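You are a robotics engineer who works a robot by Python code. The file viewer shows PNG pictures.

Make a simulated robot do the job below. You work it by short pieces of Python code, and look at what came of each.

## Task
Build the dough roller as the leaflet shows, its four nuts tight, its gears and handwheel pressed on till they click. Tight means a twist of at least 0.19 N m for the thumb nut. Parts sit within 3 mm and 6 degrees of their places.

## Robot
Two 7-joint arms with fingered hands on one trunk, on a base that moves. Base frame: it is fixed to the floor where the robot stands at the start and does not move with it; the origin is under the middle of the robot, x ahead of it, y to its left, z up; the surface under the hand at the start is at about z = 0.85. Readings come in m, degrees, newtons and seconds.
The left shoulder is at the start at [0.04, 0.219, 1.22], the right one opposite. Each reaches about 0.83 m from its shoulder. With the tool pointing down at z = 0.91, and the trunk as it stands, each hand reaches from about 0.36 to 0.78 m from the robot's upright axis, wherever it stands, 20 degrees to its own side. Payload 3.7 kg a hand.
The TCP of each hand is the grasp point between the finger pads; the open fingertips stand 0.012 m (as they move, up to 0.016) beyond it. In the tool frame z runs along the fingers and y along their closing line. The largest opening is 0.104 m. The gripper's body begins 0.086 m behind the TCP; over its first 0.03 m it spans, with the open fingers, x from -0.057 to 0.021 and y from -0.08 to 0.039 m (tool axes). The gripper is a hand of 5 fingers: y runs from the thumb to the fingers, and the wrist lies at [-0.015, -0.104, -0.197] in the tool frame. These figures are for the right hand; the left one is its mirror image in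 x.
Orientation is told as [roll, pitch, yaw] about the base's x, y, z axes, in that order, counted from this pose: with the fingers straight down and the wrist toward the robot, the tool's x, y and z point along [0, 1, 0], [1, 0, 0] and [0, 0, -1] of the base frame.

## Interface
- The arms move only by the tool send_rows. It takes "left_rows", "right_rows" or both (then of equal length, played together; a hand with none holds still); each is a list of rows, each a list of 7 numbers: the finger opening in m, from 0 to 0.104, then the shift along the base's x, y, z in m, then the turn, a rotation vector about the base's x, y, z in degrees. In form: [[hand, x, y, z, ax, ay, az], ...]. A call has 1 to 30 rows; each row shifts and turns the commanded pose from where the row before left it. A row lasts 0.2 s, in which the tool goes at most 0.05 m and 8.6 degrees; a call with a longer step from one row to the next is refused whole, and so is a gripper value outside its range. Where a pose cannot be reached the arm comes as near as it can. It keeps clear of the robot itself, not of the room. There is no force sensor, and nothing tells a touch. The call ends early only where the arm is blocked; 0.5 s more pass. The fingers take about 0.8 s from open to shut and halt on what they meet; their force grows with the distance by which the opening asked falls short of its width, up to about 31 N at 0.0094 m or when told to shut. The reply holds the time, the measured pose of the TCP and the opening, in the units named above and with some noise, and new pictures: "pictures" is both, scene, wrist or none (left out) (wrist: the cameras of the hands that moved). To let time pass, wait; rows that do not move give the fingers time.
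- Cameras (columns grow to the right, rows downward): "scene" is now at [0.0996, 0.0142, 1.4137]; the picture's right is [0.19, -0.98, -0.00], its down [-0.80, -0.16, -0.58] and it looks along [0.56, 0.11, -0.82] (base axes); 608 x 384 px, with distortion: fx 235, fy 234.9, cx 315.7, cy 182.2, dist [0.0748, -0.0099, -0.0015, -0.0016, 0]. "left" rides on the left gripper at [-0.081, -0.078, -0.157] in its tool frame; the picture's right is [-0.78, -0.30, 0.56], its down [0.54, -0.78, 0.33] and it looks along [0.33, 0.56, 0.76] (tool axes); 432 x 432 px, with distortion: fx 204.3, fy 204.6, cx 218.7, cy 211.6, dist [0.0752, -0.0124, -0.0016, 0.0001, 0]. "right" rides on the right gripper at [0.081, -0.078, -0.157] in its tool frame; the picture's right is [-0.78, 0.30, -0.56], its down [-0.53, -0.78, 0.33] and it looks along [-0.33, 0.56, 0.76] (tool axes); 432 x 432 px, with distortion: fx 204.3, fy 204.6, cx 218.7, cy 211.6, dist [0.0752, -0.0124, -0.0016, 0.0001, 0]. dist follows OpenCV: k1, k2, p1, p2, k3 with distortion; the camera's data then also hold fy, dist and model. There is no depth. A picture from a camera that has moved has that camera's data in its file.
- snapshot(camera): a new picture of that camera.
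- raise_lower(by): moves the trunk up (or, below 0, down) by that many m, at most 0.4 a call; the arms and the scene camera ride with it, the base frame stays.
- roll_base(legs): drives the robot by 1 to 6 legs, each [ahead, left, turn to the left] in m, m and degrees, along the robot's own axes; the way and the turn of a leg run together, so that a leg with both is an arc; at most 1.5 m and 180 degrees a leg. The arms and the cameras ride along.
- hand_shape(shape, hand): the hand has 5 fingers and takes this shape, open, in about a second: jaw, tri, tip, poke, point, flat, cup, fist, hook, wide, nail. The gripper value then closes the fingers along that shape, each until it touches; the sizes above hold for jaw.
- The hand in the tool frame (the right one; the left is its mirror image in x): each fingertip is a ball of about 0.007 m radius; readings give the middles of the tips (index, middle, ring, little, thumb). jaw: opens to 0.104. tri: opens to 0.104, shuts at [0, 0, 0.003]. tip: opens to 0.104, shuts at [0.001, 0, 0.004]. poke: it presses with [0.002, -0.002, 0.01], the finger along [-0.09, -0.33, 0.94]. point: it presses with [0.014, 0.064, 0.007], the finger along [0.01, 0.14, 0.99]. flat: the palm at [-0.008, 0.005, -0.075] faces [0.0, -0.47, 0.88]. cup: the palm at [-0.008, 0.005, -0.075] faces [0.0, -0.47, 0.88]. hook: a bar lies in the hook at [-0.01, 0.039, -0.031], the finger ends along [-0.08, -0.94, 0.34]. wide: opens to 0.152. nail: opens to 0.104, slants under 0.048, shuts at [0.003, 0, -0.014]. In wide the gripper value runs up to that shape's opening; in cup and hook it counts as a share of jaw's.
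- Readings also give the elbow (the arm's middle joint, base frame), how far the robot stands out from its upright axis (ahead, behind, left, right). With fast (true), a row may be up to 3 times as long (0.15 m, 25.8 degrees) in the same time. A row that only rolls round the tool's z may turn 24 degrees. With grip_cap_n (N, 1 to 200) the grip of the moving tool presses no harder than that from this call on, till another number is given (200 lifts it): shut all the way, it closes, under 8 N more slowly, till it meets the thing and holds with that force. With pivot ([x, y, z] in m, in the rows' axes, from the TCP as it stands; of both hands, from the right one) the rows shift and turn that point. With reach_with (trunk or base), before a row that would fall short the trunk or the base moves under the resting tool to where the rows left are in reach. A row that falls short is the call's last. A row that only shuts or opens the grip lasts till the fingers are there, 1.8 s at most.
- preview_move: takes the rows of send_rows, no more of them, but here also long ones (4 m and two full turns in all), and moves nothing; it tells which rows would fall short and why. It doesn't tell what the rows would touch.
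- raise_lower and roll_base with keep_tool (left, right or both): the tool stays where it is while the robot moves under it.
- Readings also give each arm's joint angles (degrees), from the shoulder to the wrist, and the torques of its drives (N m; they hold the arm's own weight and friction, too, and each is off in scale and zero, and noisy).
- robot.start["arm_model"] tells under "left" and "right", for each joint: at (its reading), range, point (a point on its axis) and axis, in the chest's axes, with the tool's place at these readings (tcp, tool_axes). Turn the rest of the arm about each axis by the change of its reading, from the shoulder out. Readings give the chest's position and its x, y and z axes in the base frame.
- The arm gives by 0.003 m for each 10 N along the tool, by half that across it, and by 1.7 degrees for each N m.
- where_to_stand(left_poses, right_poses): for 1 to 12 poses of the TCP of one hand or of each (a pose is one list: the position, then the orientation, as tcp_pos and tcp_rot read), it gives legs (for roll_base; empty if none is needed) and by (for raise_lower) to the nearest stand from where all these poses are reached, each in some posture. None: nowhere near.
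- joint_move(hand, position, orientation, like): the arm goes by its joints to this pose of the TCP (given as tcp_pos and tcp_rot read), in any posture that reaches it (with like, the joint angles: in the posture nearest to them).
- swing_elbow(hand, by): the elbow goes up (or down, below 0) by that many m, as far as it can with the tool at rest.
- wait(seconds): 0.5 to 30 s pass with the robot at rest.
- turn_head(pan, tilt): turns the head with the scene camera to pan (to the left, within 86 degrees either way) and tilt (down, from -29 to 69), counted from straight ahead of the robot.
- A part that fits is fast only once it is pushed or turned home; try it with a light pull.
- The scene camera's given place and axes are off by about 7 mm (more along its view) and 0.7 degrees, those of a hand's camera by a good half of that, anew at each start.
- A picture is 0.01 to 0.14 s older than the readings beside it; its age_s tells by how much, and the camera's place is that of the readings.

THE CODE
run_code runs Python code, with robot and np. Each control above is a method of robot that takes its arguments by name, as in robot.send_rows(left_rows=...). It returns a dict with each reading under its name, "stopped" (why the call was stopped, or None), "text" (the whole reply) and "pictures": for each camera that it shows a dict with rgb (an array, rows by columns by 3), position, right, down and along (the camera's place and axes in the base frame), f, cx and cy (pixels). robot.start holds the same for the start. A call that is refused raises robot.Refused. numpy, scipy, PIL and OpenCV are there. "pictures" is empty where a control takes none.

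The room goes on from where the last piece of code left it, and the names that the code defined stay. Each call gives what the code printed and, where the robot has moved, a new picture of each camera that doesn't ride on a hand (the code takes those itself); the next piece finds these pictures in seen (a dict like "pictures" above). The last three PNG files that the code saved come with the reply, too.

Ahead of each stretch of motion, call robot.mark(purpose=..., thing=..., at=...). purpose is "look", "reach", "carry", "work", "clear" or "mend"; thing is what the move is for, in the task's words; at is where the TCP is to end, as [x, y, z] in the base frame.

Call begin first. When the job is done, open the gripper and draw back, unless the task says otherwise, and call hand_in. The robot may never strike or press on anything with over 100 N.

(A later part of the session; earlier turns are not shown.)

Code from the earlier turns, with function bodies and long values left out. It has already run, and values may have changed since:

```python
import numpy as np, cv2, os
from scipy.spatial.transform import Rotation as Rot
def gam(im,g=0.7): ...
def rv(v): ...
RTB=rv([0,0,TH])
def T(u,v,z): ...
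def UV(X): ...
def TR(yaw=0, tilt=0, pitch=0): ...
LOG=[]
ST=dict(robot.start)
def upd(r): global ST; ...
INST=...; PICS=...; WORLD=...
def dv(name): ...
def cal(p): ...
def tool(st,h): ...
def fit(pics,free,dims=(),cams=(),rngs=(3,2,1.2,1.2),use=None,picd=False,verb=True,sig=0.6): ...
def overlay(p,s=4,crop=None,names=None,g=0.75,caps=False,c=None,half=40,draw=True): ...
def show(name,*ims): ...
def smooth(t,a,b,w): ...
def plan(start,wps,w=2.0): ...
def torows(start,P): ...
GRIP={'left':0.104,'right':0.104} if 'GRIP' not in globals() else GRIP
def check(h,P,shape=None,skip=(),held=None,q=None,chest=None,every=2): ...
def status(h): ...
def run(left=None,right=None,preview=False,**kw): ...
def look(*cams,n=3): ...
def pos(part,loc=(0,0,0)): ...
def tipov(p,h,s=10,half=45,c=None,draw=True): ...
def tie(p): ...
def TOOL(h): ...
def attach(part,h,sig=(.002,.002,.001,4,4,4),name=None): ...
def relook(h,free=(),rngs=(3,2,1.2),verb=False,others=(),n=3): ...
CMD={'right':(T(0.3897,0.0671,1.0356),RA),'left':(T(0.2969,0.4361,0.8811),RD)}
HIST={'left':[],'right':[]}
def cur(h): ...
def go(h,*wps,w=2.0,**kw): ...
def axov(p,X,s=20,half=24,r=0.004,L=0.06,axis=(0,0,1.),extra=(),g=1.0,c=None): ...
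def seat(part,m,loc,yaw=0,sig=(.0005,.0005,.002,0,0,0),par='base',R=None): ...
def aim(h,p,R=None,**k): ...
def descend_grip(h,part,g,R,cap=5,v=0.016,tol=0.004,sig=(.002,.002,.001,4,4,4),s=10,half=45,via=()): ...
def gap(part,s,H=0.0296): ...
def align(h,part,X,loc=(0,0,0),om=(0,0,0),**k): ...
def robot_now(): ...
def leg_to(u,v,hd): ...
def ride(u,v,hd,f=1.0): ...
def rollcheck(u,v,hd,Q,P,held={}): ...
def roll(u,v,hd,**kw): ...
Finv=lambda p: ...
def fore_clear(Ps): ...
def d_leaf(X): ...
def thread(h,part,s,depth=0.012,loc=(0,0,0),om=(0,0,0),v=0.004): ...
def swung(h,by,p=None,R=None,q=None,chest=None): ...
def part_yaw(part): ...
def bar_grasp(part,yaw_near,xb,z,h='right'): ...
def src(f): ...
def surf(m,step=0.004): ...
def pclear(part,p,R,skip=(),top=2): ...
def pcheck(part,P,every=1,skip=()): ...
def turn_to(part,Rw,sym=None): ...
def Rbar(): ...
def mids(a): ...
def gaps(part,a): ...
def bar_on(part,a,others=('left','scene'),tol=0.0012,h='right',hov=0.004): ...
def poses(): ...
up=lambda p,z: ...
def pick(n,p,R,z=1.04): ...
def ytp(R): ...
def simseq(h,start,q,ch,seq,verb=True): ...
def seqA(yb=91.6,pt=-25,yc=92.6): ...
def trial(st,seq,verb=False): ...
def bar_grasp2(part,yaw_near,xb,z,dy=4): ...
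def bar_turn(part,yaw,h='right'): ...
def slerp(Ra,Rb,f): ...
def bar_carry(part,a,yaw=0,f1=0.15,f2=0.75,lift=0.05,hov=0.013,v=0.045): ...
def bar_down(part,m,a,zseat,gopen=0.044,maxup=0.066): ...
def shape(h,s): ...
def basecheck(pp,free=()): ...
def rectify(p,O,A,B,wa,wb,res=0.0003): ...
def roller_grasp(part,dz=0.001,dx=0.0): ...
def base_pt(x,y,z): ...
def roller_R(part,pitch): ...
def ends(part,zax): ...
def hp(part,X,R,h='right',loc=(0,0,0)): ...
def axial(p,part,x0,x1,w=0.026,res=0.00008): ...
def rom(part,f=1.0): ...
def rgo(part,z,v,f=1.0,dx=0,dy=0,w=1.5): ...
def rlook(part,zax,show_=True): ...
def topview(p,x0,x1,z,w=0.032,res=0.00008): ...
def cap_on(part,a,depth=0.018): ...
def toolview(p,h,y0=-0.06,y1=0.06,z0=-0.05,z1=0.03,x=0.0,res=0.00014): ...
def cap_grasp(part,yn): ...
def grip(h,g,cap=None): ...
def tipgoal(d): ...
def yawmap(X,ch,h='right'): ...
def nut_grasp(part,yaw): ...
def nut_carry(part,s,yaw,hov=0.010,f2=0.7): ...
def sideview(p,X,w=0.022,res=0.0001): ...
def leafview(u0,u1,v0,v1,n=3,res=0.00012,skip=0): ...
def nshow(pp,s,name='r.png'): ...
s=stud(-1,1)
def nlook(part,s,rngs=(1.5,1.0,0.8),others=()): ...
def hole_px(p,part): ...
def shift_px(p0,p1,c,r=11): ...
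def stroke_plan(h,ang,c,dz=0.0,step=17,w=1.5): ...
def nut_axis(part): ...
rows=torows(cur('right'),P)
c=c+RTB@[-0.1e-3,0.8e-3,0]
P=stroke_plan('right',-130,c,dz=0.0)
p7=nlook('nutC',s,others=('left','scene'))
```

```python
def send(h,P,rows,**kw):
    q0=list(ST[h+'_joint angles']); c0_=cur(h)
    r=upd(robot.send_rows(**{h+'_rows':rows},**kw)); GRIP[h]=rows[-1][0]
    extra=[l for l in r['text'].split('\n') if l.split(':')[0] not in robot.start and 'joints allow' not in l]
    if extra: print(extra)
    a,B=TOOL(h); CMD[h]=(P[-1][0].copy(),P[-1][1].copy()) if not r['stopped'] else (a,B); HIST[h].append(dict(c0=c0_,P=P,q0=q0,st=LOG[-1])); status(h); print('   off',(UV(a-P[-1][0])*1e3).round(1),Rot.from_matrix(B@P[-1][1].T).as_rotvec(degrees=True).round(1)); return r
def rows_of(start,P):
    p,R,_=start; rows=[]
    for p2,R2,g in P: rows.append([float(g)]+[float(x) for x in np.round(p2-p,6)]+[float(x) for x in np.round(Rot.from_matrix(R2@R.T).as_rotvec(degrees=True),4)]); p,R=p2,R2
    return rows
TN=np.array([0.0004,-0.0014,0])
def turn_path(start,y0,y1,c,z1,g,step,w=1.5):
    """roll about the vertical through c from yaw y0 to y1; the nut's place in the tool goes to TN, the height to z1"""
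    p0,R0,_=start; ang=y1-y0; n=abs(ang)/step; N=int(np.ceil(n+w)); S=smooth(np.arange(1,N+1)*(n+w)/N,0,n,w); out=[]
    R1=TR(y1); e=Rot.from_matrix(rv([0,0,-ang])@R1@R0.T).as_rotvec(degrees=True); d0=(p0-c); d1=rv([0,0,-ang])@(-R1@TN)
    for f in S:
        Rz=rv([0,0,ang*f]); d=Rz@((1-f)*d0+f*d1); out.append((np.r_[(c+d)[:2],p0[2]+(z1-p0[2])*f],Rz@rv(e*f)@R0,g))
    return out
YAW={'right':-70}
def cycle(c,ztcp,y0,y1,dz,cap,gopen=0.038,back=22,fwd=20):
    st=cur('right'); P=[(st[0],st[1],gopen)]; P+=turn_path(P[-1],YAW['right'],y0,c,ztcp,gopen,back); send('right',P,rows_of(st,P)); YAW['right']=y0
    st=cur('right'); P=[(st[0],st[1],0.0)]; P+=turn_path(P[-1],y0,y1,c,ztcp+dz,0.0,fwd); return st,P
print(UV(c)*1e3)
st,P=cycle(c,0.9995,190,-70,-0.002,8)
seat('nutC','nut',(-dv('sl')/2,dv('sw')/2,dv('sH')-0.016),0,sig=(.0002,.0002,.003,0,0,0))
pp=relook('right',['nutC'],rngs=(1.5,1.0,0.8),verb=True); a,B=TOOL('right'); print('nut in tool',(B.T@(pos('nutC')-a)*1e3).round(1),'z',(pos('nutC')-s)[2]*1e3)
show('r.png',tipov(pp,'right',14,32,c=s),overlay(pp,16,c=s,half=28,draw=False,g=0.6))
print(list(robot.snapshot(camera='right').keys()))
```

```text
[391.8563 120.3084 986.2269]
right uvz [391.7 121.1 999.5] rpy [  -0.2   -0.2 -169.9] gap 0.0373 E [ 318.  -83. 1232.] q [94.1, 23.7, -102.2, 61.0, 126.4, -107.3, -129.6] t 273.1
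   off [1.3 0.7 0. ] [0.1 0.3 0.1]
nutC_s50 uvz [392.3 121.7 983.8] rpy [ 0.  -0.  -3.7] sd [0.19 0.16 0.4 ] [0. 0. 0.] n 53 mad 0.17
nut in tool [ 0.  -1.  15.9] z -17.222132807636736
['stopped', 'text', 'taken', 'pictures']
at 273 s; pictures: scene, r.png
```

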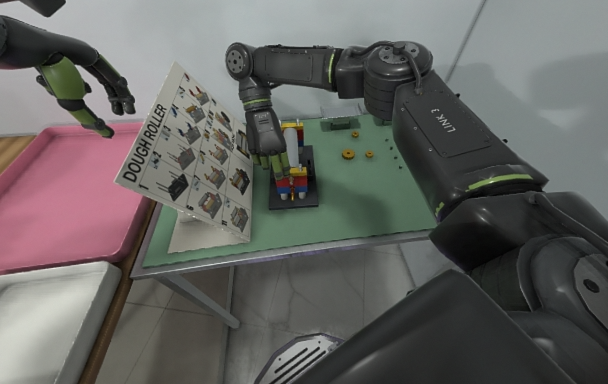

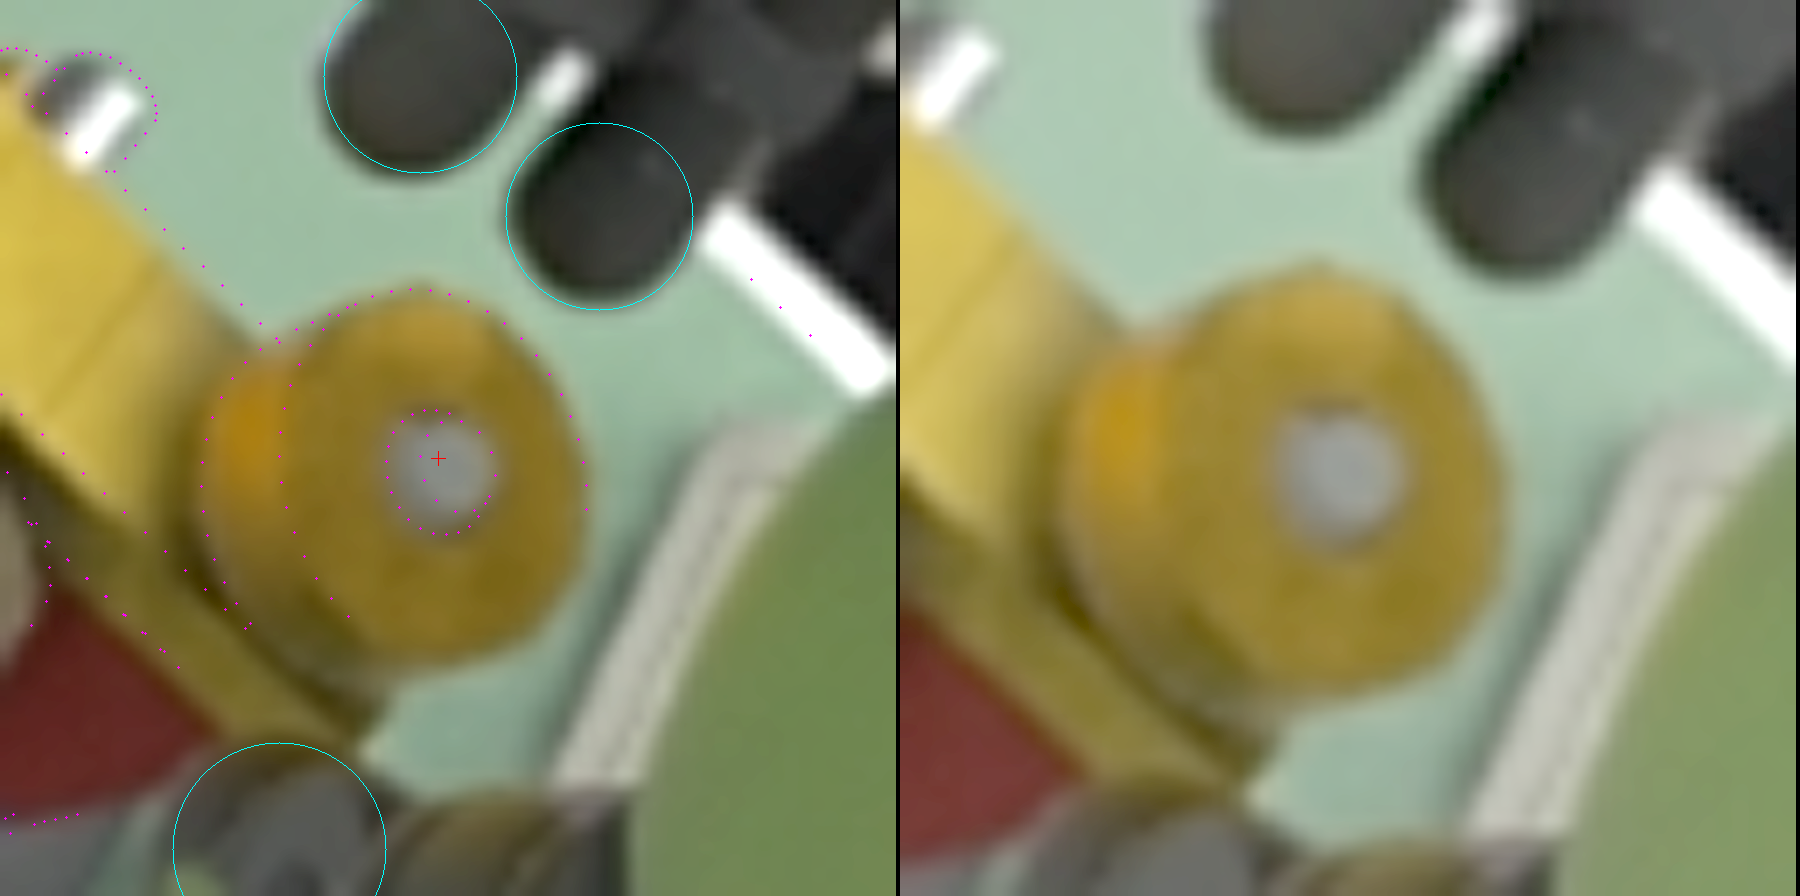

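```python
def stroke(c,y1,dz,cap,fwd=20,pre=0.0):
    st=cur('right'); P=[]
    if pre: P.append((st[0]+[0,0,pre],st[1],st[2]))
    b=P[-1] if P else st
    if st[2]>0: P.append((b[0],b[1],0.0))
    b=P[-1] if P else st
    P+=turn_path(b,YAW['right'],y1,c,b[0][2]+dz,0.0,fwd); r=send('right',P,rows_of(st,P),grip_cap_n=cap); YAW['right']=y1
    print('   torq',ST['right_joint torques'],'tips',(np.array(ST['right_fingertips'])[[0,1,4]]*1e3).round(1).tolist())
def nutz(part,s,others=(),sh=True):
    pp=relook('right',[part],rngs=(1.5,1.0,0.8),others=others); p=pp[0] if others else pp; a,B=TOOL('right'); print('nut in tool',(B.T@(pos(part)-a)*1e3).round(1),'z %.2f'%((pos(part)-s)[2]*1e3))
    if sh: show('r.png',overlay(p,16,c=s,half=28,g=0.7),overlay(p,16,c=s,half=28,draw=False,g=0.6))
    return p
stroke(c,-70,-0.002,8,pre=-0.0012)
p8=nutz('nutC',s)
```

```text
right uvz [391.6 120.4 998.6] rpy [  0.1  -0.1 -70. ] gap 0.0174 E [ 307.  -64. 1292.] q [106.3, 19.3, -116.2, 91.8, 91.8, -104.0, 158.6] t 278.1
   off [-0.4  1.6  2.3] [-0.  -0.1  0. ]
   torq [14.43, 0.68, 3.44, -1.11, -0.35, -1.48, 0.22] tips [[8.6, 14.8, 3.8], [-8.8, 14.6, 3.2], [-0.9, -17.4, 3.4]]
nut in tool [ 0.7  0.1 14.1] z -16.77
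at 278 s; pictures: scene, r.png
```

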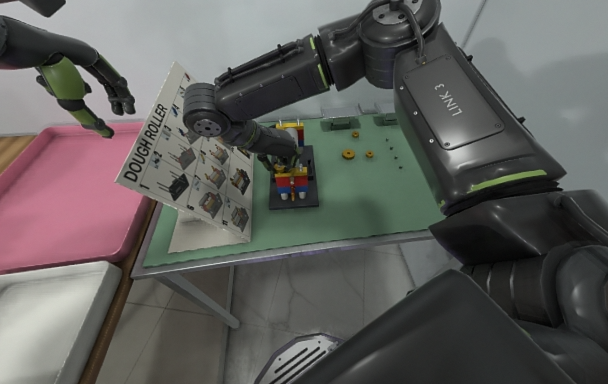

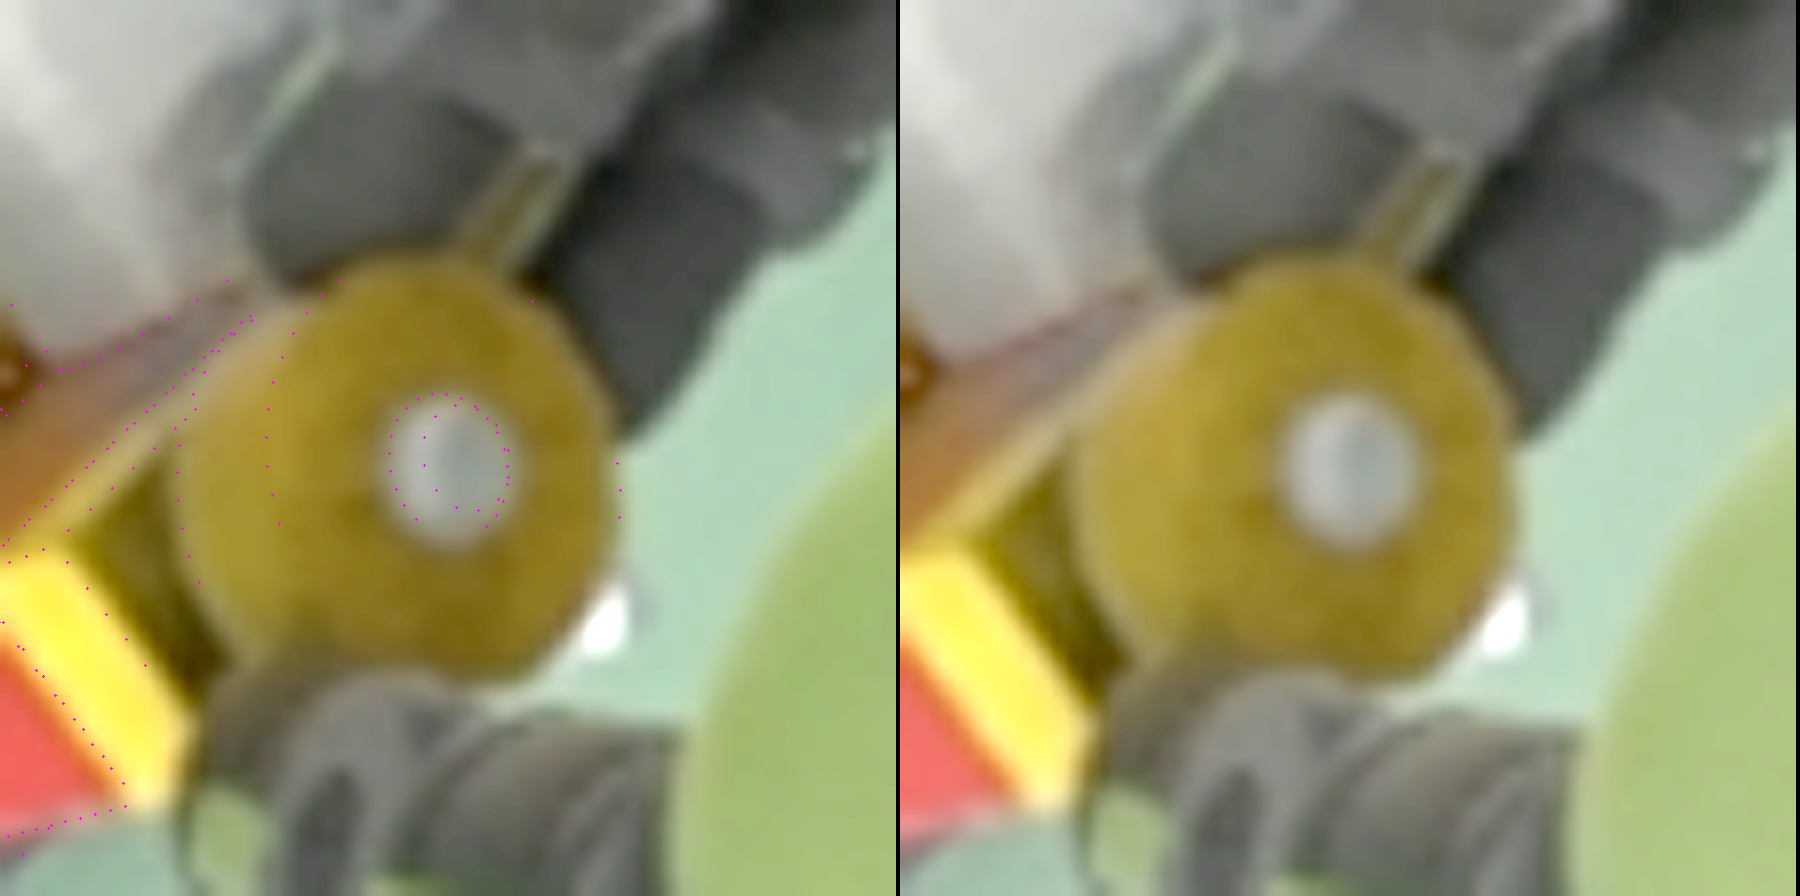

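```python
def rect_side(p,X,w=0.024,res=0.00006):
    d=X-cal(p)['position']; a=np.cross(d,[0,0,1.]); a/=np.linalg.norm(a); im=gam(rectify(p,X,a,np.array([0,0,-1.]),w,w*1.2,res),0.65).copy()
    for z in range(-25,26,5):
        j=int((w*1.2-z*1e-3)/res); cv2.line(im,(0,j),(20,j),(255,0,0),1); cv2.putText(im,'%d'%z,(22,j+5),0,0.45,(255,0,0),1)
        for i in range(0,im.shape[1],16): im[j,i:i+2]=(255,0,0)
    return im
pl8,ps8=look('left','scene',n=5); fit([pl8,ps8],[],use=[x for x in WORLD.values()],picd=True,rngs=(2,1.2),verb=False)
show('a.png',rect_side(p7,s),rect_side(p8,s))
ps7=[p for p in PICS if p['cam']=='scene' and p['st']['t']==p7['st']['t']][0]
show('b.png',rect_side(ps7,s),rect_side(ps8,s))
show('c.png',overlay(pl8,14,c=s,half=32))
```

```text
at 278 s; pictures: a.png, b.png, c.png
```

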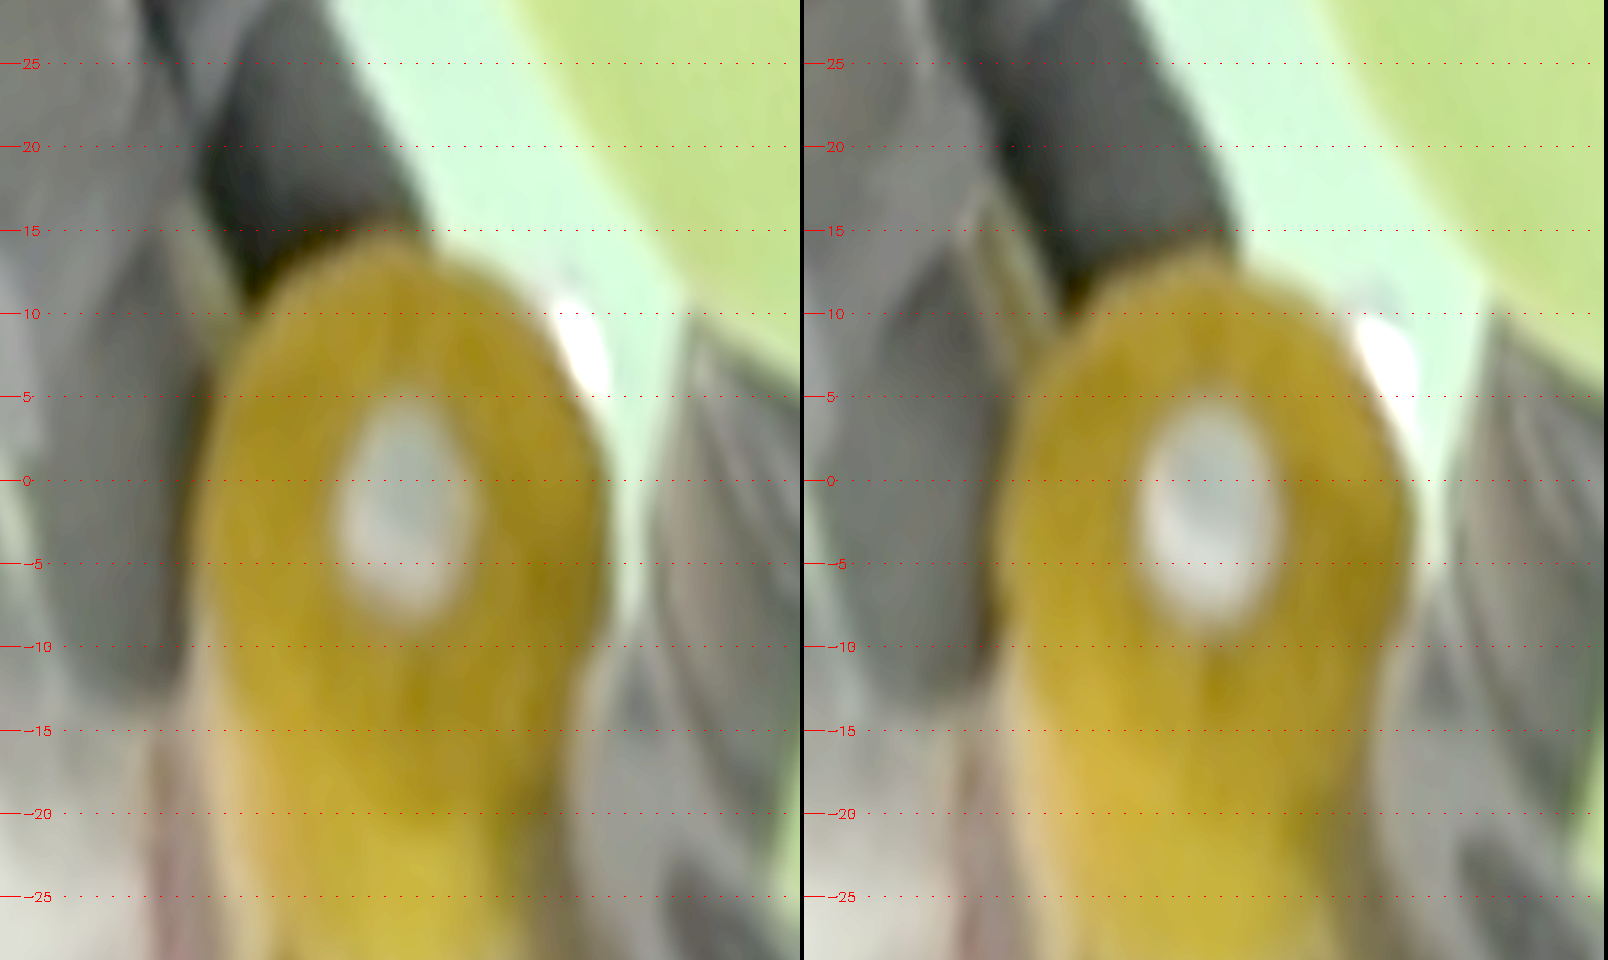

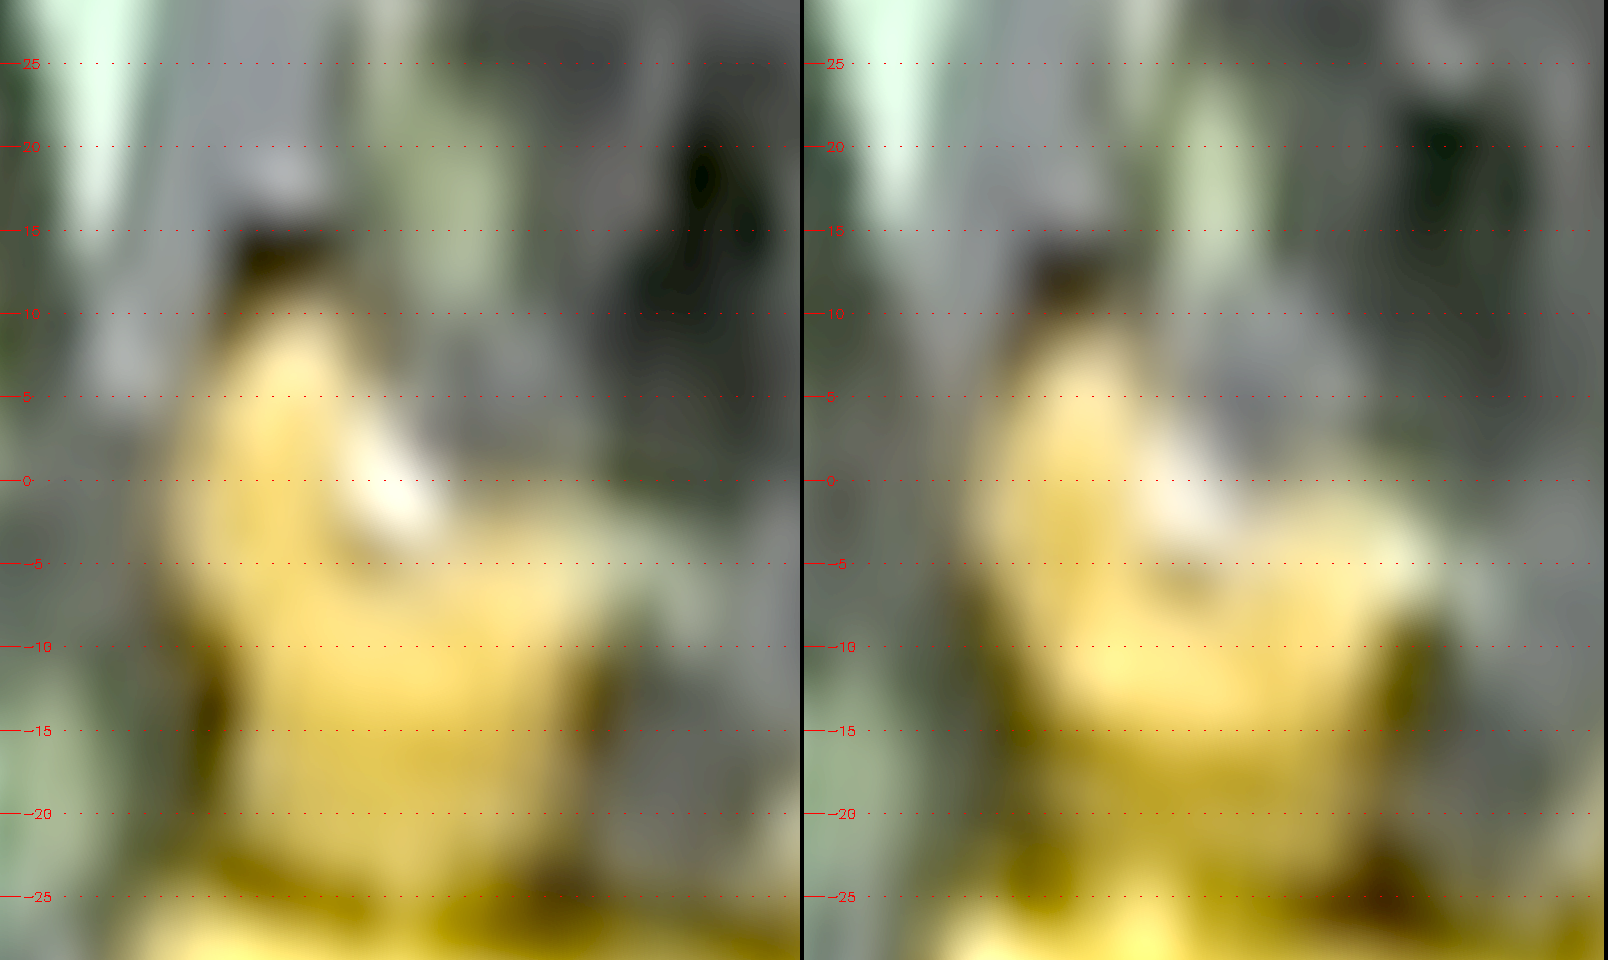

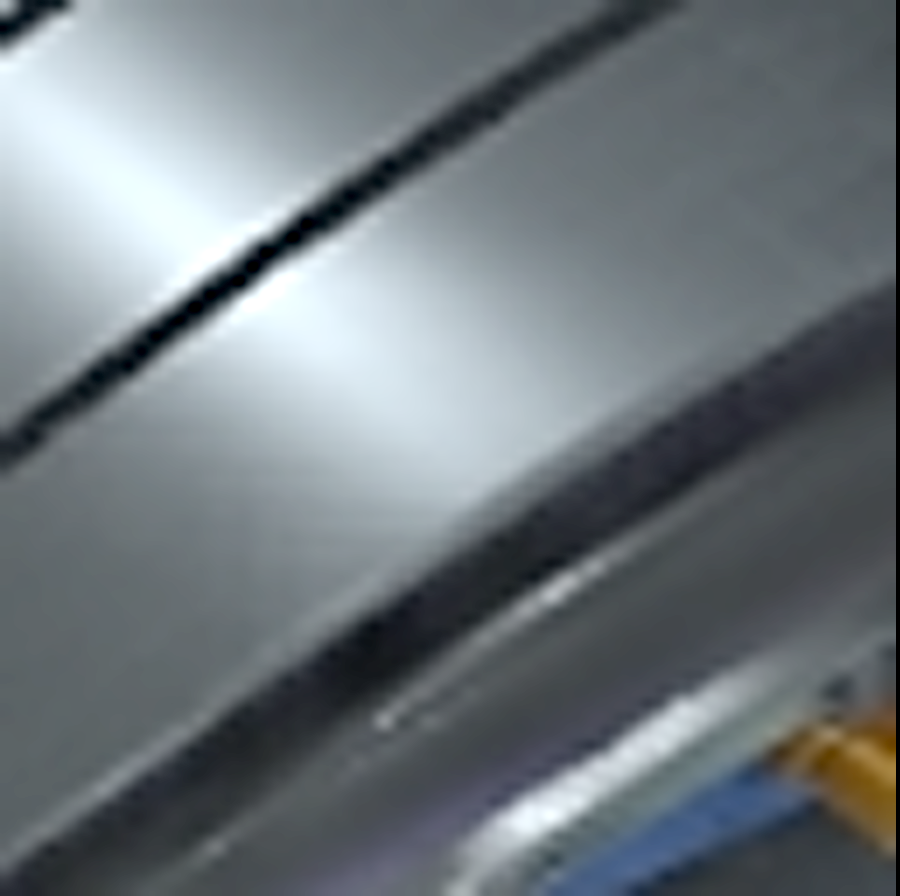

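```python
import inspect
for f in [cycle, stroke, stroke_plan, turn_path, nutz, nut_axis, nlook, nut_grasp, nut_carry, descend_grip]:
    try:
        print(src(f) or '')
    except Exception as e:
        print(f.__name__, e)
print(status())
```

```text
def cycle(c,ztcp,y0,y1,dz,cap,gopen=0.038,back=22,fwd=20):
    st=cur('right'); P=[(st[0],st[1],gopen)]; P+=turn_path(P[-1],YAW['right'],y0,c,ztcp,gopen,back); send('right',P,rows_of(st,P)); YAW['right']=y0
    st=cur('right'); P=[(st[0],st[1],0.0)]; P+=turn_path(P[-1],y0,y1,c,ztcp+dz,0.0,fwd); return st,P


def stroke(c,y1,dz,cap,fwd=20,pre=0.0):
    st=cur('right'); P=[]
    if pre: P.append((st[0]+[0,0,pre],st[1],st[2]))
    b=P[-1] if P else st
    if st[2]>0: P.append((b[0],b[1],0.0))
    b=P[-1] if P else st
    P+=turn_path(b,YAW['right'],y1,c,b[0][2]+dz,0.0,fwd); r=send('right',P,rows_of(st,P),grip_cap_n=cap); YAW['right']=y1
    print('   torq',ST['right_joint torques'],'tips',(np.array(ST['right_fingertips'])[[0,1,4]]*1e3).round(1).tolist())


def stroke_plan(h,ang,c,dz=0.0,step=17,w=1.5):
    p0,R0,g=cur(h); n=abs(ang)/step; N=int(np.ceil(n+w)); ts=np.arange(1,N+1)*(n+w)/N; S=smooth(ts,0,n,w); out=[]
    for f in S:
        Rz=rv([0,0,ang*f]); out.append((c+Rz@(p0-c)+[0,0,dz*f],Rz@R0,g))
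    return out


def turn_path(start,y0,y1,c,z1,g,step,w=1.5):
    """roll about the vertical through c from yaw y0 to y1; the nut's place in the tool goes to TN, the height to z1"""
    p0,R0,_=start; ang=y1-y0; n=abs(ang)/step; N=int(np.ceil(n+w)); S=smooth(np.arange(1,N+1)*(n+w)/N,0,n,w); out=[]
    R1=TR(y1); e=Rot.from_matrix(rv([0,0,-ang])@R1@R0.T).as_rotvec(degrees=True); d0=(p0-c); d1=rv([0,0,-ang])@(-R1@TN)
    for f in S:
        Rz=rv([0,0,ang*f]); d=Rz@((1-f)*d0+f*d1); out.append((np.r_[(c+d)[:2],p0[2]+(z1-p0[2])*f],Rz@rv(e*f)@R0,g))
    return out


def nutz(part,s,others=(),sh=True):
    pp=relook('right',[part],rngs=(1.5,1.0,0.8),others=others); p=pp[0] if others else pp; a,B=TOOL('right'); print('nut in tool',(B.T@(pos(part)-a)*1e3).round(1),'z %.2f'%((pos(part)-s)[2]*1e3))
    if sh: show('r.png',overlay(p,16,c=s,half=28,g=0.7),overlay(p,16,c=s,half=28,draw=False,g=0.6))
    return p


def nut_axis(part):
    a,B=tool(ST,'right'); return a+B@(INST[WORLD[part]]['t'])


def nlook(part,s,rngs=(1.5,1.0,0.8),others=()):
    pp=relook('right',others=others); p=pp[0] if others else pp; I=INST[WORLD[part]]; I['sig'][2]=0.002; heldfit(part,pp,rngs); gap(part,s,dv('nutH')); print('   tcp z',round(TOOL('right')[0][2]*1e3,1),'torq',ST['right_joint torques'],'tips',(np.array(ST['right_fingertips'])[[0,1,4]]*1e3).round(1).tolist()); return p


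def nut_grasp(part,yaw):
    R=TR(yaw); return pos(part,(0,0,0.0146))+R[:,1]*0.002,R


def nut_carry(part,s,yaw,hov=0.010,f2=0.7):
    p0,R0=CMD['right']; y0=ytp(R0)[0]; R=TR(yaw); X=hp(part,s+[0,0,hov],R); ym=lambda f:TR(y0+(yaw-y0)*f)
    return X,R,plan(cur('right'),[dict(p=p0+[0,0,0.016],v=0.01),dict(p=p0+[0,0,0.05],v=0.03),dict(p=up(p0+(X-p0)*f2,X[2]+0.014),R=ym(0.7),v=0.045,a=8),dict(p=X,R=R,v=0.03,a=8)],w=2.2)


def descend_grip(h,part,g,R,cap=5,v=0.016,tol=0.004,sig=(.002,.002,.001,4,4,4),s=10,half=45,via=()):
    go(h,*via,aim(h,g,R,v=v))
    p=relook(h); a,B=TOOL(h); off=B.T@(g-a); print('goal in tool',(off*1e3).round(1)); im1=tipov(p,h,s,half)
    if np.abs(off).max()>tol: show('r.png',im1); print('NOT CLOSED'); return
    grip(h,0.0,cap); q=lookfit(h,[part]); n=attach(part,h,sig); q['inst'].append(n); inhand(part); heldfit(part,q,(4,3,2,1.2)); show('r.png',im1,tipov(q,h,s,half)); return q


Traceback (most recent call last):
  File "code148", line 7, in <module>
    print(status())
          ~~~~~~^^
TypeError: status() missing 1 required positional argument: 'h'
at 278 s; pictures: none, as the robot has not moved
```

```python
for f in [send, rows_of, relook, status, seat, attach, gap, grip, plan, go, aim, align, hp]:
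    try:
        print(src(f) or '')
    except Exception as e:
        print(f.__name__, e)
print(status('right')); print(s,c,TN,UV(c)); print(WORLD); print(INST[WORLD['nutC']])
```

```text
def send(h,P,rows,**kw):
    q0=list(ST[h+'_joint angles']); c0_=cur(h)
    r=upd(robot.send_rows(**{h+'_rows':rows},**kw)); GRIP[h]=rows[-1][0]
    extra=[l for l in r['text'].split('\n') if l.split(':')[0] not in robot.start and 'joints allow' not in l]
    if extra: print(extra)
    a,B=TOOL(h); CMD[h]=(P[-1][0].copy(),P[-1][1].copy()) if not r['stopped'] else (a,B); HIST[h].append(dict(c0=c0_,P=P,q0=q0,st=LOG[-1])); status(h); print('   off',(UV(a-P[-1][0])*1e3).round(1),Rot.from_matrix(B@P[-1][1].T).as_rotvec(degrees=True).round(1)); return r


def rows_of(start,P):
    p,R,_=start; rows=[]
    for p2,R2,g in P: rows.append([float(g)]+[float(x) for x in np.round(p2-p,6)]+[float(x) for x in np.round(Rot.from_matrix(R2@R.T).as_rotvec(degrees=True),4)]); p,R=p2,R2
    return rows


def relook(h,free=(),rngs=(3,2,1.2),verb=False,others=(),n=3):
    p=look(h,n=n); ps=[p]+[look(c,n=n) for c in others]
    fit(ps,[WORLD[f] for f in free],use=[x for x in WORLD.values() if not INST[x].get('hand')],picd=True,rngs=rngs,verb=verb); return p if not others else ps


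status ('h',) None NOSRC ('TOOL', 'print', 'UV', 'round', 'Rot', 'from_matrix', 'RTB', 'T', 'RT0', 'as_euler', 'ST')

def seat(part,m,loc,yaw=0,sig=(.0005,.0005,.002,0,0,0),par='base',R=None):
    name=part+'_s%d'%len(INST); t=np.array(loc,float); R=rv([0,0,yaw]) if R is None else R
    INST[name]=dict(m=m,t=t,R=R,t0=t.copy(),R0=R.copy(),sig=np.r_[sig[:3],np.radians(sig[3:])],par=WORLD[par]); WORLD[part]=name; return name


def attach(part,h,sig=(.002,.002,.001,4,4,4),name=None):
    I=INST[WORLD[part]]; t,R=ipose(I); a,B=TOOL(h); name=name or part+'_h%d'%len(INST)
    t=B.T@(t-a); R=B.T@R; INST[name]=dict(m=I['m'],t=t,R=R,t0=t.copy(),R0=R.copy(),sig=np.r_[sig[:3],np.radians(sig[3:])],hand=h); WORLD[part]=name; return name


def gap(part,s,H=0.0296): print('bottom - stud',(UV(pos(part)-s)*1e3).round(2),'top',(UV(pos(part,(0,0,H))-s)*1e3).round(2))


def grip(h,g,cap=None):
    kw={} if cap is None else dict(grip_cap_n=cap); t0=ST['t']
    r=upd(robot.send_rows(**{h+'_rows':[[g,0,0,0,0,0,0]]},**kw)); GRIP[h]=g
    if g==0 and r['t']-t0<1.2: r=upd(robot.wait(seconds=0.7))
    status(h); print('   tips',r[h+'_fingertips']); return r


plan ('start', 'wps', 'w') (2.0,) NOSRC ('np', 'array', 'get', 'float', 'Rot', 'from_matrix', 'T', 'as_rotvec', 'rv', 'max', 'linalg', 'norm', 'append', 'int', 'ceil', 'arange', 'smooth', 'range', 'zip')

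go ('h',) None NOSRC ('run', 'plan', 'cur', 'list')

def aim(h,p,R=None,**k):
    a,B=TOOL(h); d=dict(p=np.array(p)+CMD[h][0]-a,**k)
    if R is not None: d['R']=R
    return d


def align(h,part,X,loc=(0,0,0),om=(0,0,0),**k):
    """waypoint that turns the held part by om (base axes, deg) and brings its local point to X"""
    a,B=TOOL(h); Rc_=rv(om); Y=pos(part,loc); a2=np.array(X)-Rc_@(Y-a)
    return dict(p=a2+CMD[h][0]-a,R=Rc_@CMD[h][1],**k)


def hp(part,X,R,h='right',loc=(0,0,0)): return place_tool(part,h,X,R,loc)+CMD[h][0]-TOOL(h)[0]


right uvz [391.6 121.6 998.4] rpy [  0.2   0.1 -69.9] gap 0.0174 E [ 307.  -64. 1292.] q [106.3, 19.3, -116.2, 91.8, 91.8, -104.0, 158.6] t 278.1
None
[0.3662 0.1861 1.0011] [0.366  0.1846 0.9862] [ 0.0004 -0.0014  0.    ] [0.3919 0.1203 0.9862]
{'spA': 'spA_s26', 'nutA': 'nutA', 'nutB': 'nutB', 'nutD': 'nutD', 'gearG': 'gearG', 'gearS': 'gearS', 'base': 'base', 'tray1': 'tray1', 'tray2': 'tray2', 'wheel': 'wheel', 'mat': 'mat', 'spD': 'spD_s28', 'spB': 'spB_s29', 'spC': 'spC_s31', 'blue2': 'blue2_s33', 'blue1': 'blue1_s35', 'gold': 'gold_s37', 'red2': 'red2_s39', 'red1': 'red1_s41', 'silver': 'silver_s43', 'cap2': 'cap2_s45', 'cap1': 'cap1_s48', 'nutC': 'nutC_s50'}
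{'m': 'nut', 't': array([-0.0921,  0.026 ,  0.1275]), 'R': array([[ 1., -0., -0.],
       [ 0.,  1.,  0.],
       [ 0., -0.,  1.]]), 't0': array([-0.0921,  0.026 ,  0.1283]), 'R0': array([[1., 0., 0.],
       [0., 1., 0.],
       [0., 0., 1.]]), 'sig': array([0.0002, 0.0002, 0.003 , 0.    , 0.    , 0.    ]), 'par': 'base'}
at 278 s; pictures: none, as the robot has not moved
```

```python
for e in HIST['right'][-8:]:
    P=e['P']; print(len(P),'c0',(UV(e['c0'][0])*1e3).round(1),np.round(ytp(e['c0'][1]),1),e['c0'][2],'-> end',(UV(P[-1][0])*1e3).round(1),np.round(ytp(P[-1][1]),1),P[-1][2],'| meas',(UV(np.array(e['st']['right_tcp_pos']))*1e3).round(1), e['st']['right_joint torques'])
print(ST.keys())
print(ST['right_fingertips'])
print((pos('nutC')-s)*1e3, s)
```

```text
4 c0 [ 390.5  120.  1011.5] [-170.     0.6   -0.3] 0.0 -> end [ 390.2  120.6 1006.5] [-170.     0.6   -0.3] 0.0 | meas [ 390.7  121.2 1007.4] [15.5, -0.24, 3.85, -1.87, -0.13, -0.37, 0.13]
4 c0 [ 390.2  120.6 1006.5] [-170.     0.6   -0.3] 0.0 -> end [ 390.2  120.6 1001.5] [-170.     0.6   -0.3] 0.0 | meas [ 390.2  120.6 1002.2] [15.5, -0.11, 3.72, -1.71, -0.2, -0.6, 0.17]
4 c0 [ 390.2  120.6 1001.5] [-170.     0.6   -0.3] 0.0 -> end [390.2 121.  997.5] [-170.     0.6   -0.3] 0.0 | meas [390.  120.1 999.5] [15.14, -0.35, 3.77, -1.8, -0.21, -0.38, 0.14]
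3 c0 [390.2 121.  997.5] [-170.     0.6   -0.3] 0.0 -> end [390.2 121.  995.5] [-170.     0.6   -0.3] 0.0 | meas [390.  120.3 999. ] [14.2, -0.48, 3.6, -1.78, -0.37, -0.07, 0.12]
10 c0 [390.2 121.  995.5] [-170.     0.6   -0.3] 0.0 -> end [393.4 121.1 995.5] [60.   0.6 -0.3] 0.0 | meas [393.8 121.  998.6] [10.16, -2.47, 4.05, -0.65, -0.35, -0.07, 0.02]
10 c0 [393.4 121.1 995.5] [60.   0.6 -0.3] 0.0 -> end [391.5 118.6 995.5] [-70.    0.6  -0.3] 0.0 | meas [393. 118. 997.] [12.51, -1.52, 4.26, -0.12, 0.12, -0.39, -0.01]
15 c0 [391.5 118.6 995.5] [-70.    0.6  -0.3] 0.0 -> end [390.4 120.5 999.5] [-170.    0.   -0.] 0.038 | meas [391.7 121.1 999.5] [15.78, -0.24, 4.36, 0.26, 0.48, -0.36, 0.12]
17 c0 [390.4 120.5 999.5] [-170.    0.   -0.] 0.038 -> end [392.  118.9 996.3] [-70.   0.  -0.] 0.0 | meas [391.6 120.4 998.6] [14.43, 0.68, 3.44, -1.11, -0.35, -1.48, 0.22]
dict_keys(['stopped', 'text', 't', 'left_tcp_pos', 'left_tcp_rot', 'left_finger_gap', 'left_shape', 'left_fingertips', 'left_joint angles', 'left_joint torques', 'left_elbow', 'right_tcp_pos', 'right_tcp_rot', 'right_finger_gap', 'right_shape', 'right_fingertips', 'right_joint angles', 'right_joint torques', 'right_elbow', "right joints allow a turn about the tool's z of", 'trunk travel left (down, up)', 'robot x, y, heading', 'stands out', 'chest position', 'chest axes', 'head pan, tilt', 'pictures'])
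[[0.0086, 0.0148, 0.0038], [-0.0088, 0.0146, 0.0032], [-0.0255, -0.0047, -0.0657], [-0.0377, -0.0061, -0.0699], [-0.0009, -0.0174, 0.0034]]
[ -0.0305   0.0221 -16.7745] [0.3662 0.1861 1.0011]
at 278 s; pictures: none, as the robot has not moved
```

```python
robot.mark(purpose='work',thing='thumb nut',at=[float(x) for x in up(c,0.998)])
c=T(0.3917,0.1208,0.9862)
_=cycle(c,0.9988,210,-75,0,8)
p=nutz('nutC',s)
```

```text
right uvz [ 391.3  120.5 1001.1] rpy [  -0.3   -0.1 -149.8] gap 0.0395 E [ 316.  -62. 1243.] q [94.4, 20.0, -103.8, 61.5, 119.8, -112.4, -145.8] t 282.9
   off [1.  0.  2.3] [0.2 0.3 0.2]
nut in tool [ 0.9 -1.6 16. ] z -16.48
at 283 s; pictures: scene, r.png
```

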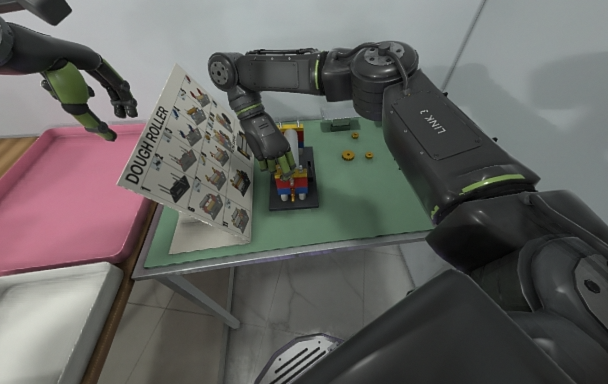

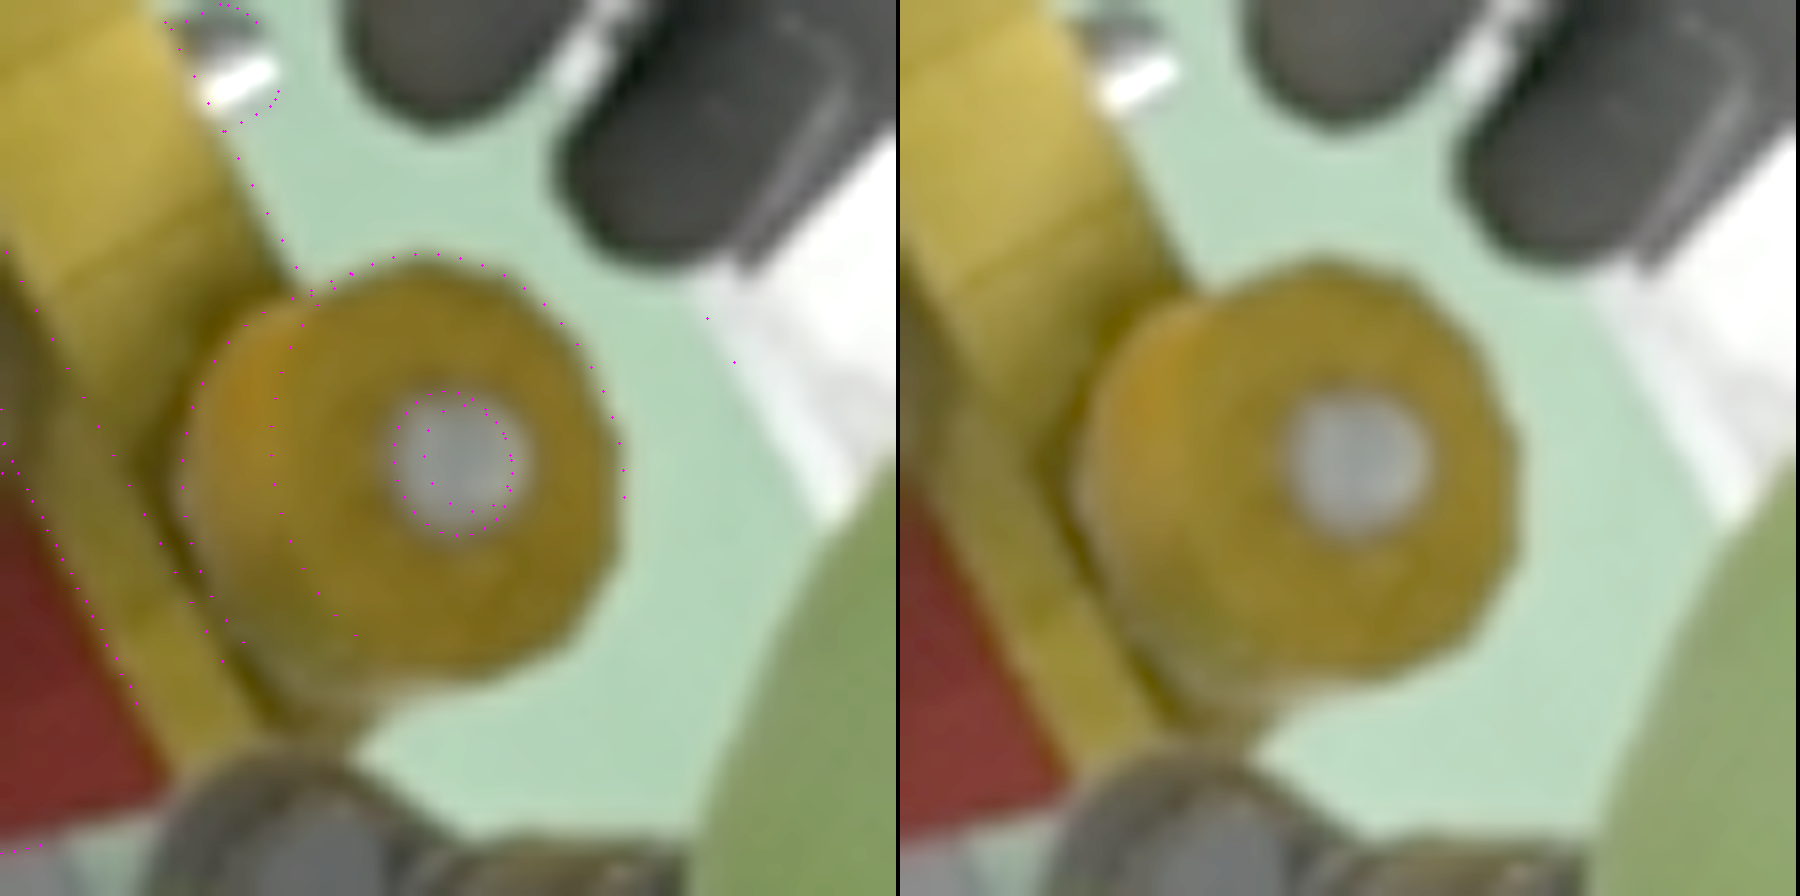

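```python
pA=p
stroke(c,-75,-0.001,10,pre=-0.001)
p=nutz('nutC',s)
```

```text
right uvz [392.2 119.5 998.1] rpy [  0.1   0.  -74.8] gap 0.0188 E [ 307.  -56. 1298.] q [106.8, 18.2, -117.5, 89.2, 95.3, -104.1, 161.2] t 288.1
   off [0.6 0.2 1.3] [ 0.  -0.1  0.2]
   torq [13.76, -0.68, 4.62, -0.88, -0.07, -0.86, 0.12] tips [[8.0, 14.1, 4.5], [-8.9, 13.5, 3.0], [0.0, -19.7, 1.7]]
nut in tool [ 0.6 -1.1 15.2] z -17.73
at 288 s; pictures: scene, r.png
```

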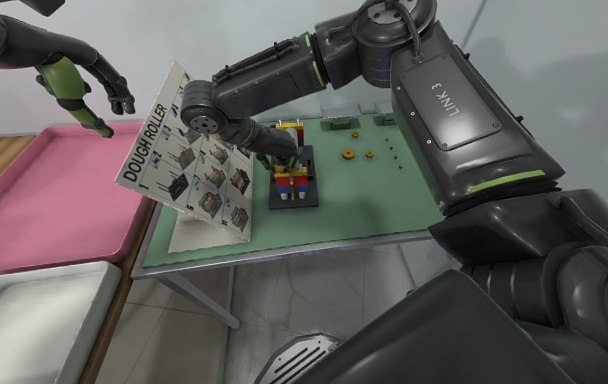

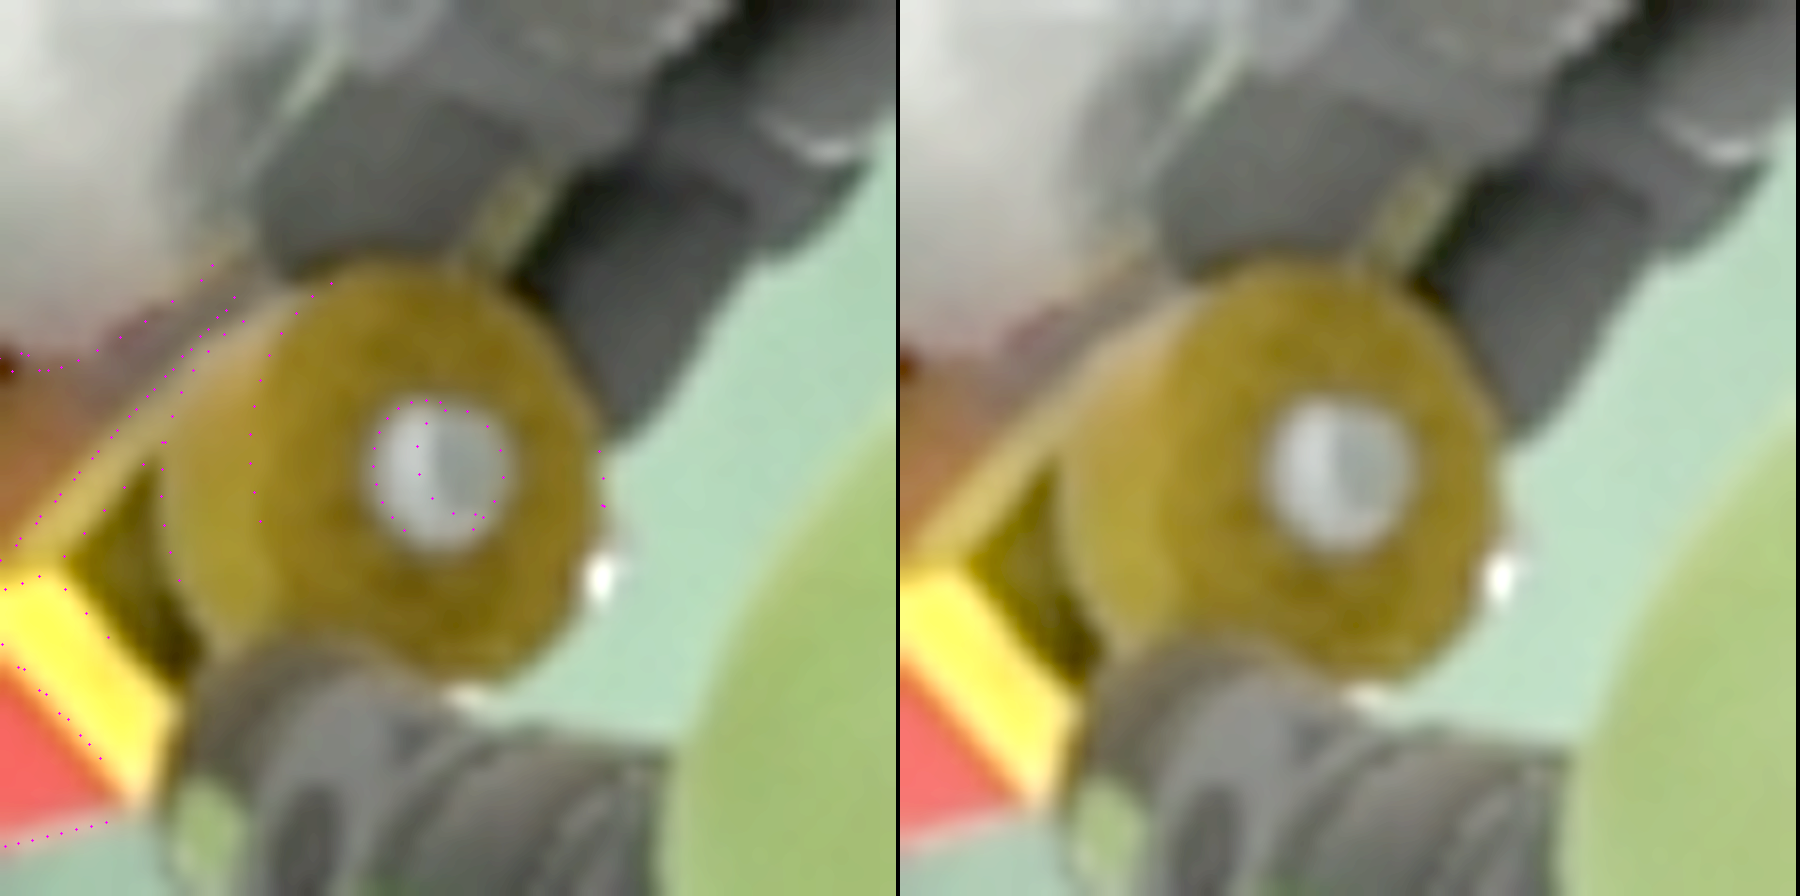

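```python
pB=p
_=cycle(c,0.9975,210,-75,0,10)
pA2=nutz('nutC',s,sh=False)
stroke(c,-75,-0.001,12,pre=0.0)
p=nutz('nutC',s,sh=False)
show('r.png',overlay(pA2,12,c=s,half=28,draw=False,g=0.6),overlay(p,12,c=s,half=28,draw=False,g=0.6))
```

```text
right uvz [390.5 120.7 999.7] rpy [  -0.4    0.  -149.9] gap 0.0383 E [ 315.  -63. 1237.] q [94.8, 19.9, -104.0, 61.3, 120.2, -112.4, -145.9] t 292.7
   off [0.2 0.3 2.2] [0.3 0.3 0.1]
nut in tool [ 1.7 -1.3 15.7] z -17.47
right uvz [392.6 118.6 997.3] rpy [  0.1  -0.5 -74.7] gap 0.0161 E [ 307.  -55. 1301.] q [107.1, 17.6, -118.4, 88.9, 95.4, -103.6, 161.0] t 297.3
   off [ 0.9 -0.7  0.8] [-0.4 -0.3  0.3]
   torq [14.9, -0.19, 4.48, -2.28, -1.04, -0.51, 0.3] tips [[9.7, 12.9, 2.6], [-9.2, 13.0, 3.9], [-0.7, -18.6, 2.9]]
nut in tool [ 0.9 -3.3 13.1] z -16.91
at 297 s; pictures: scene, r.png
```

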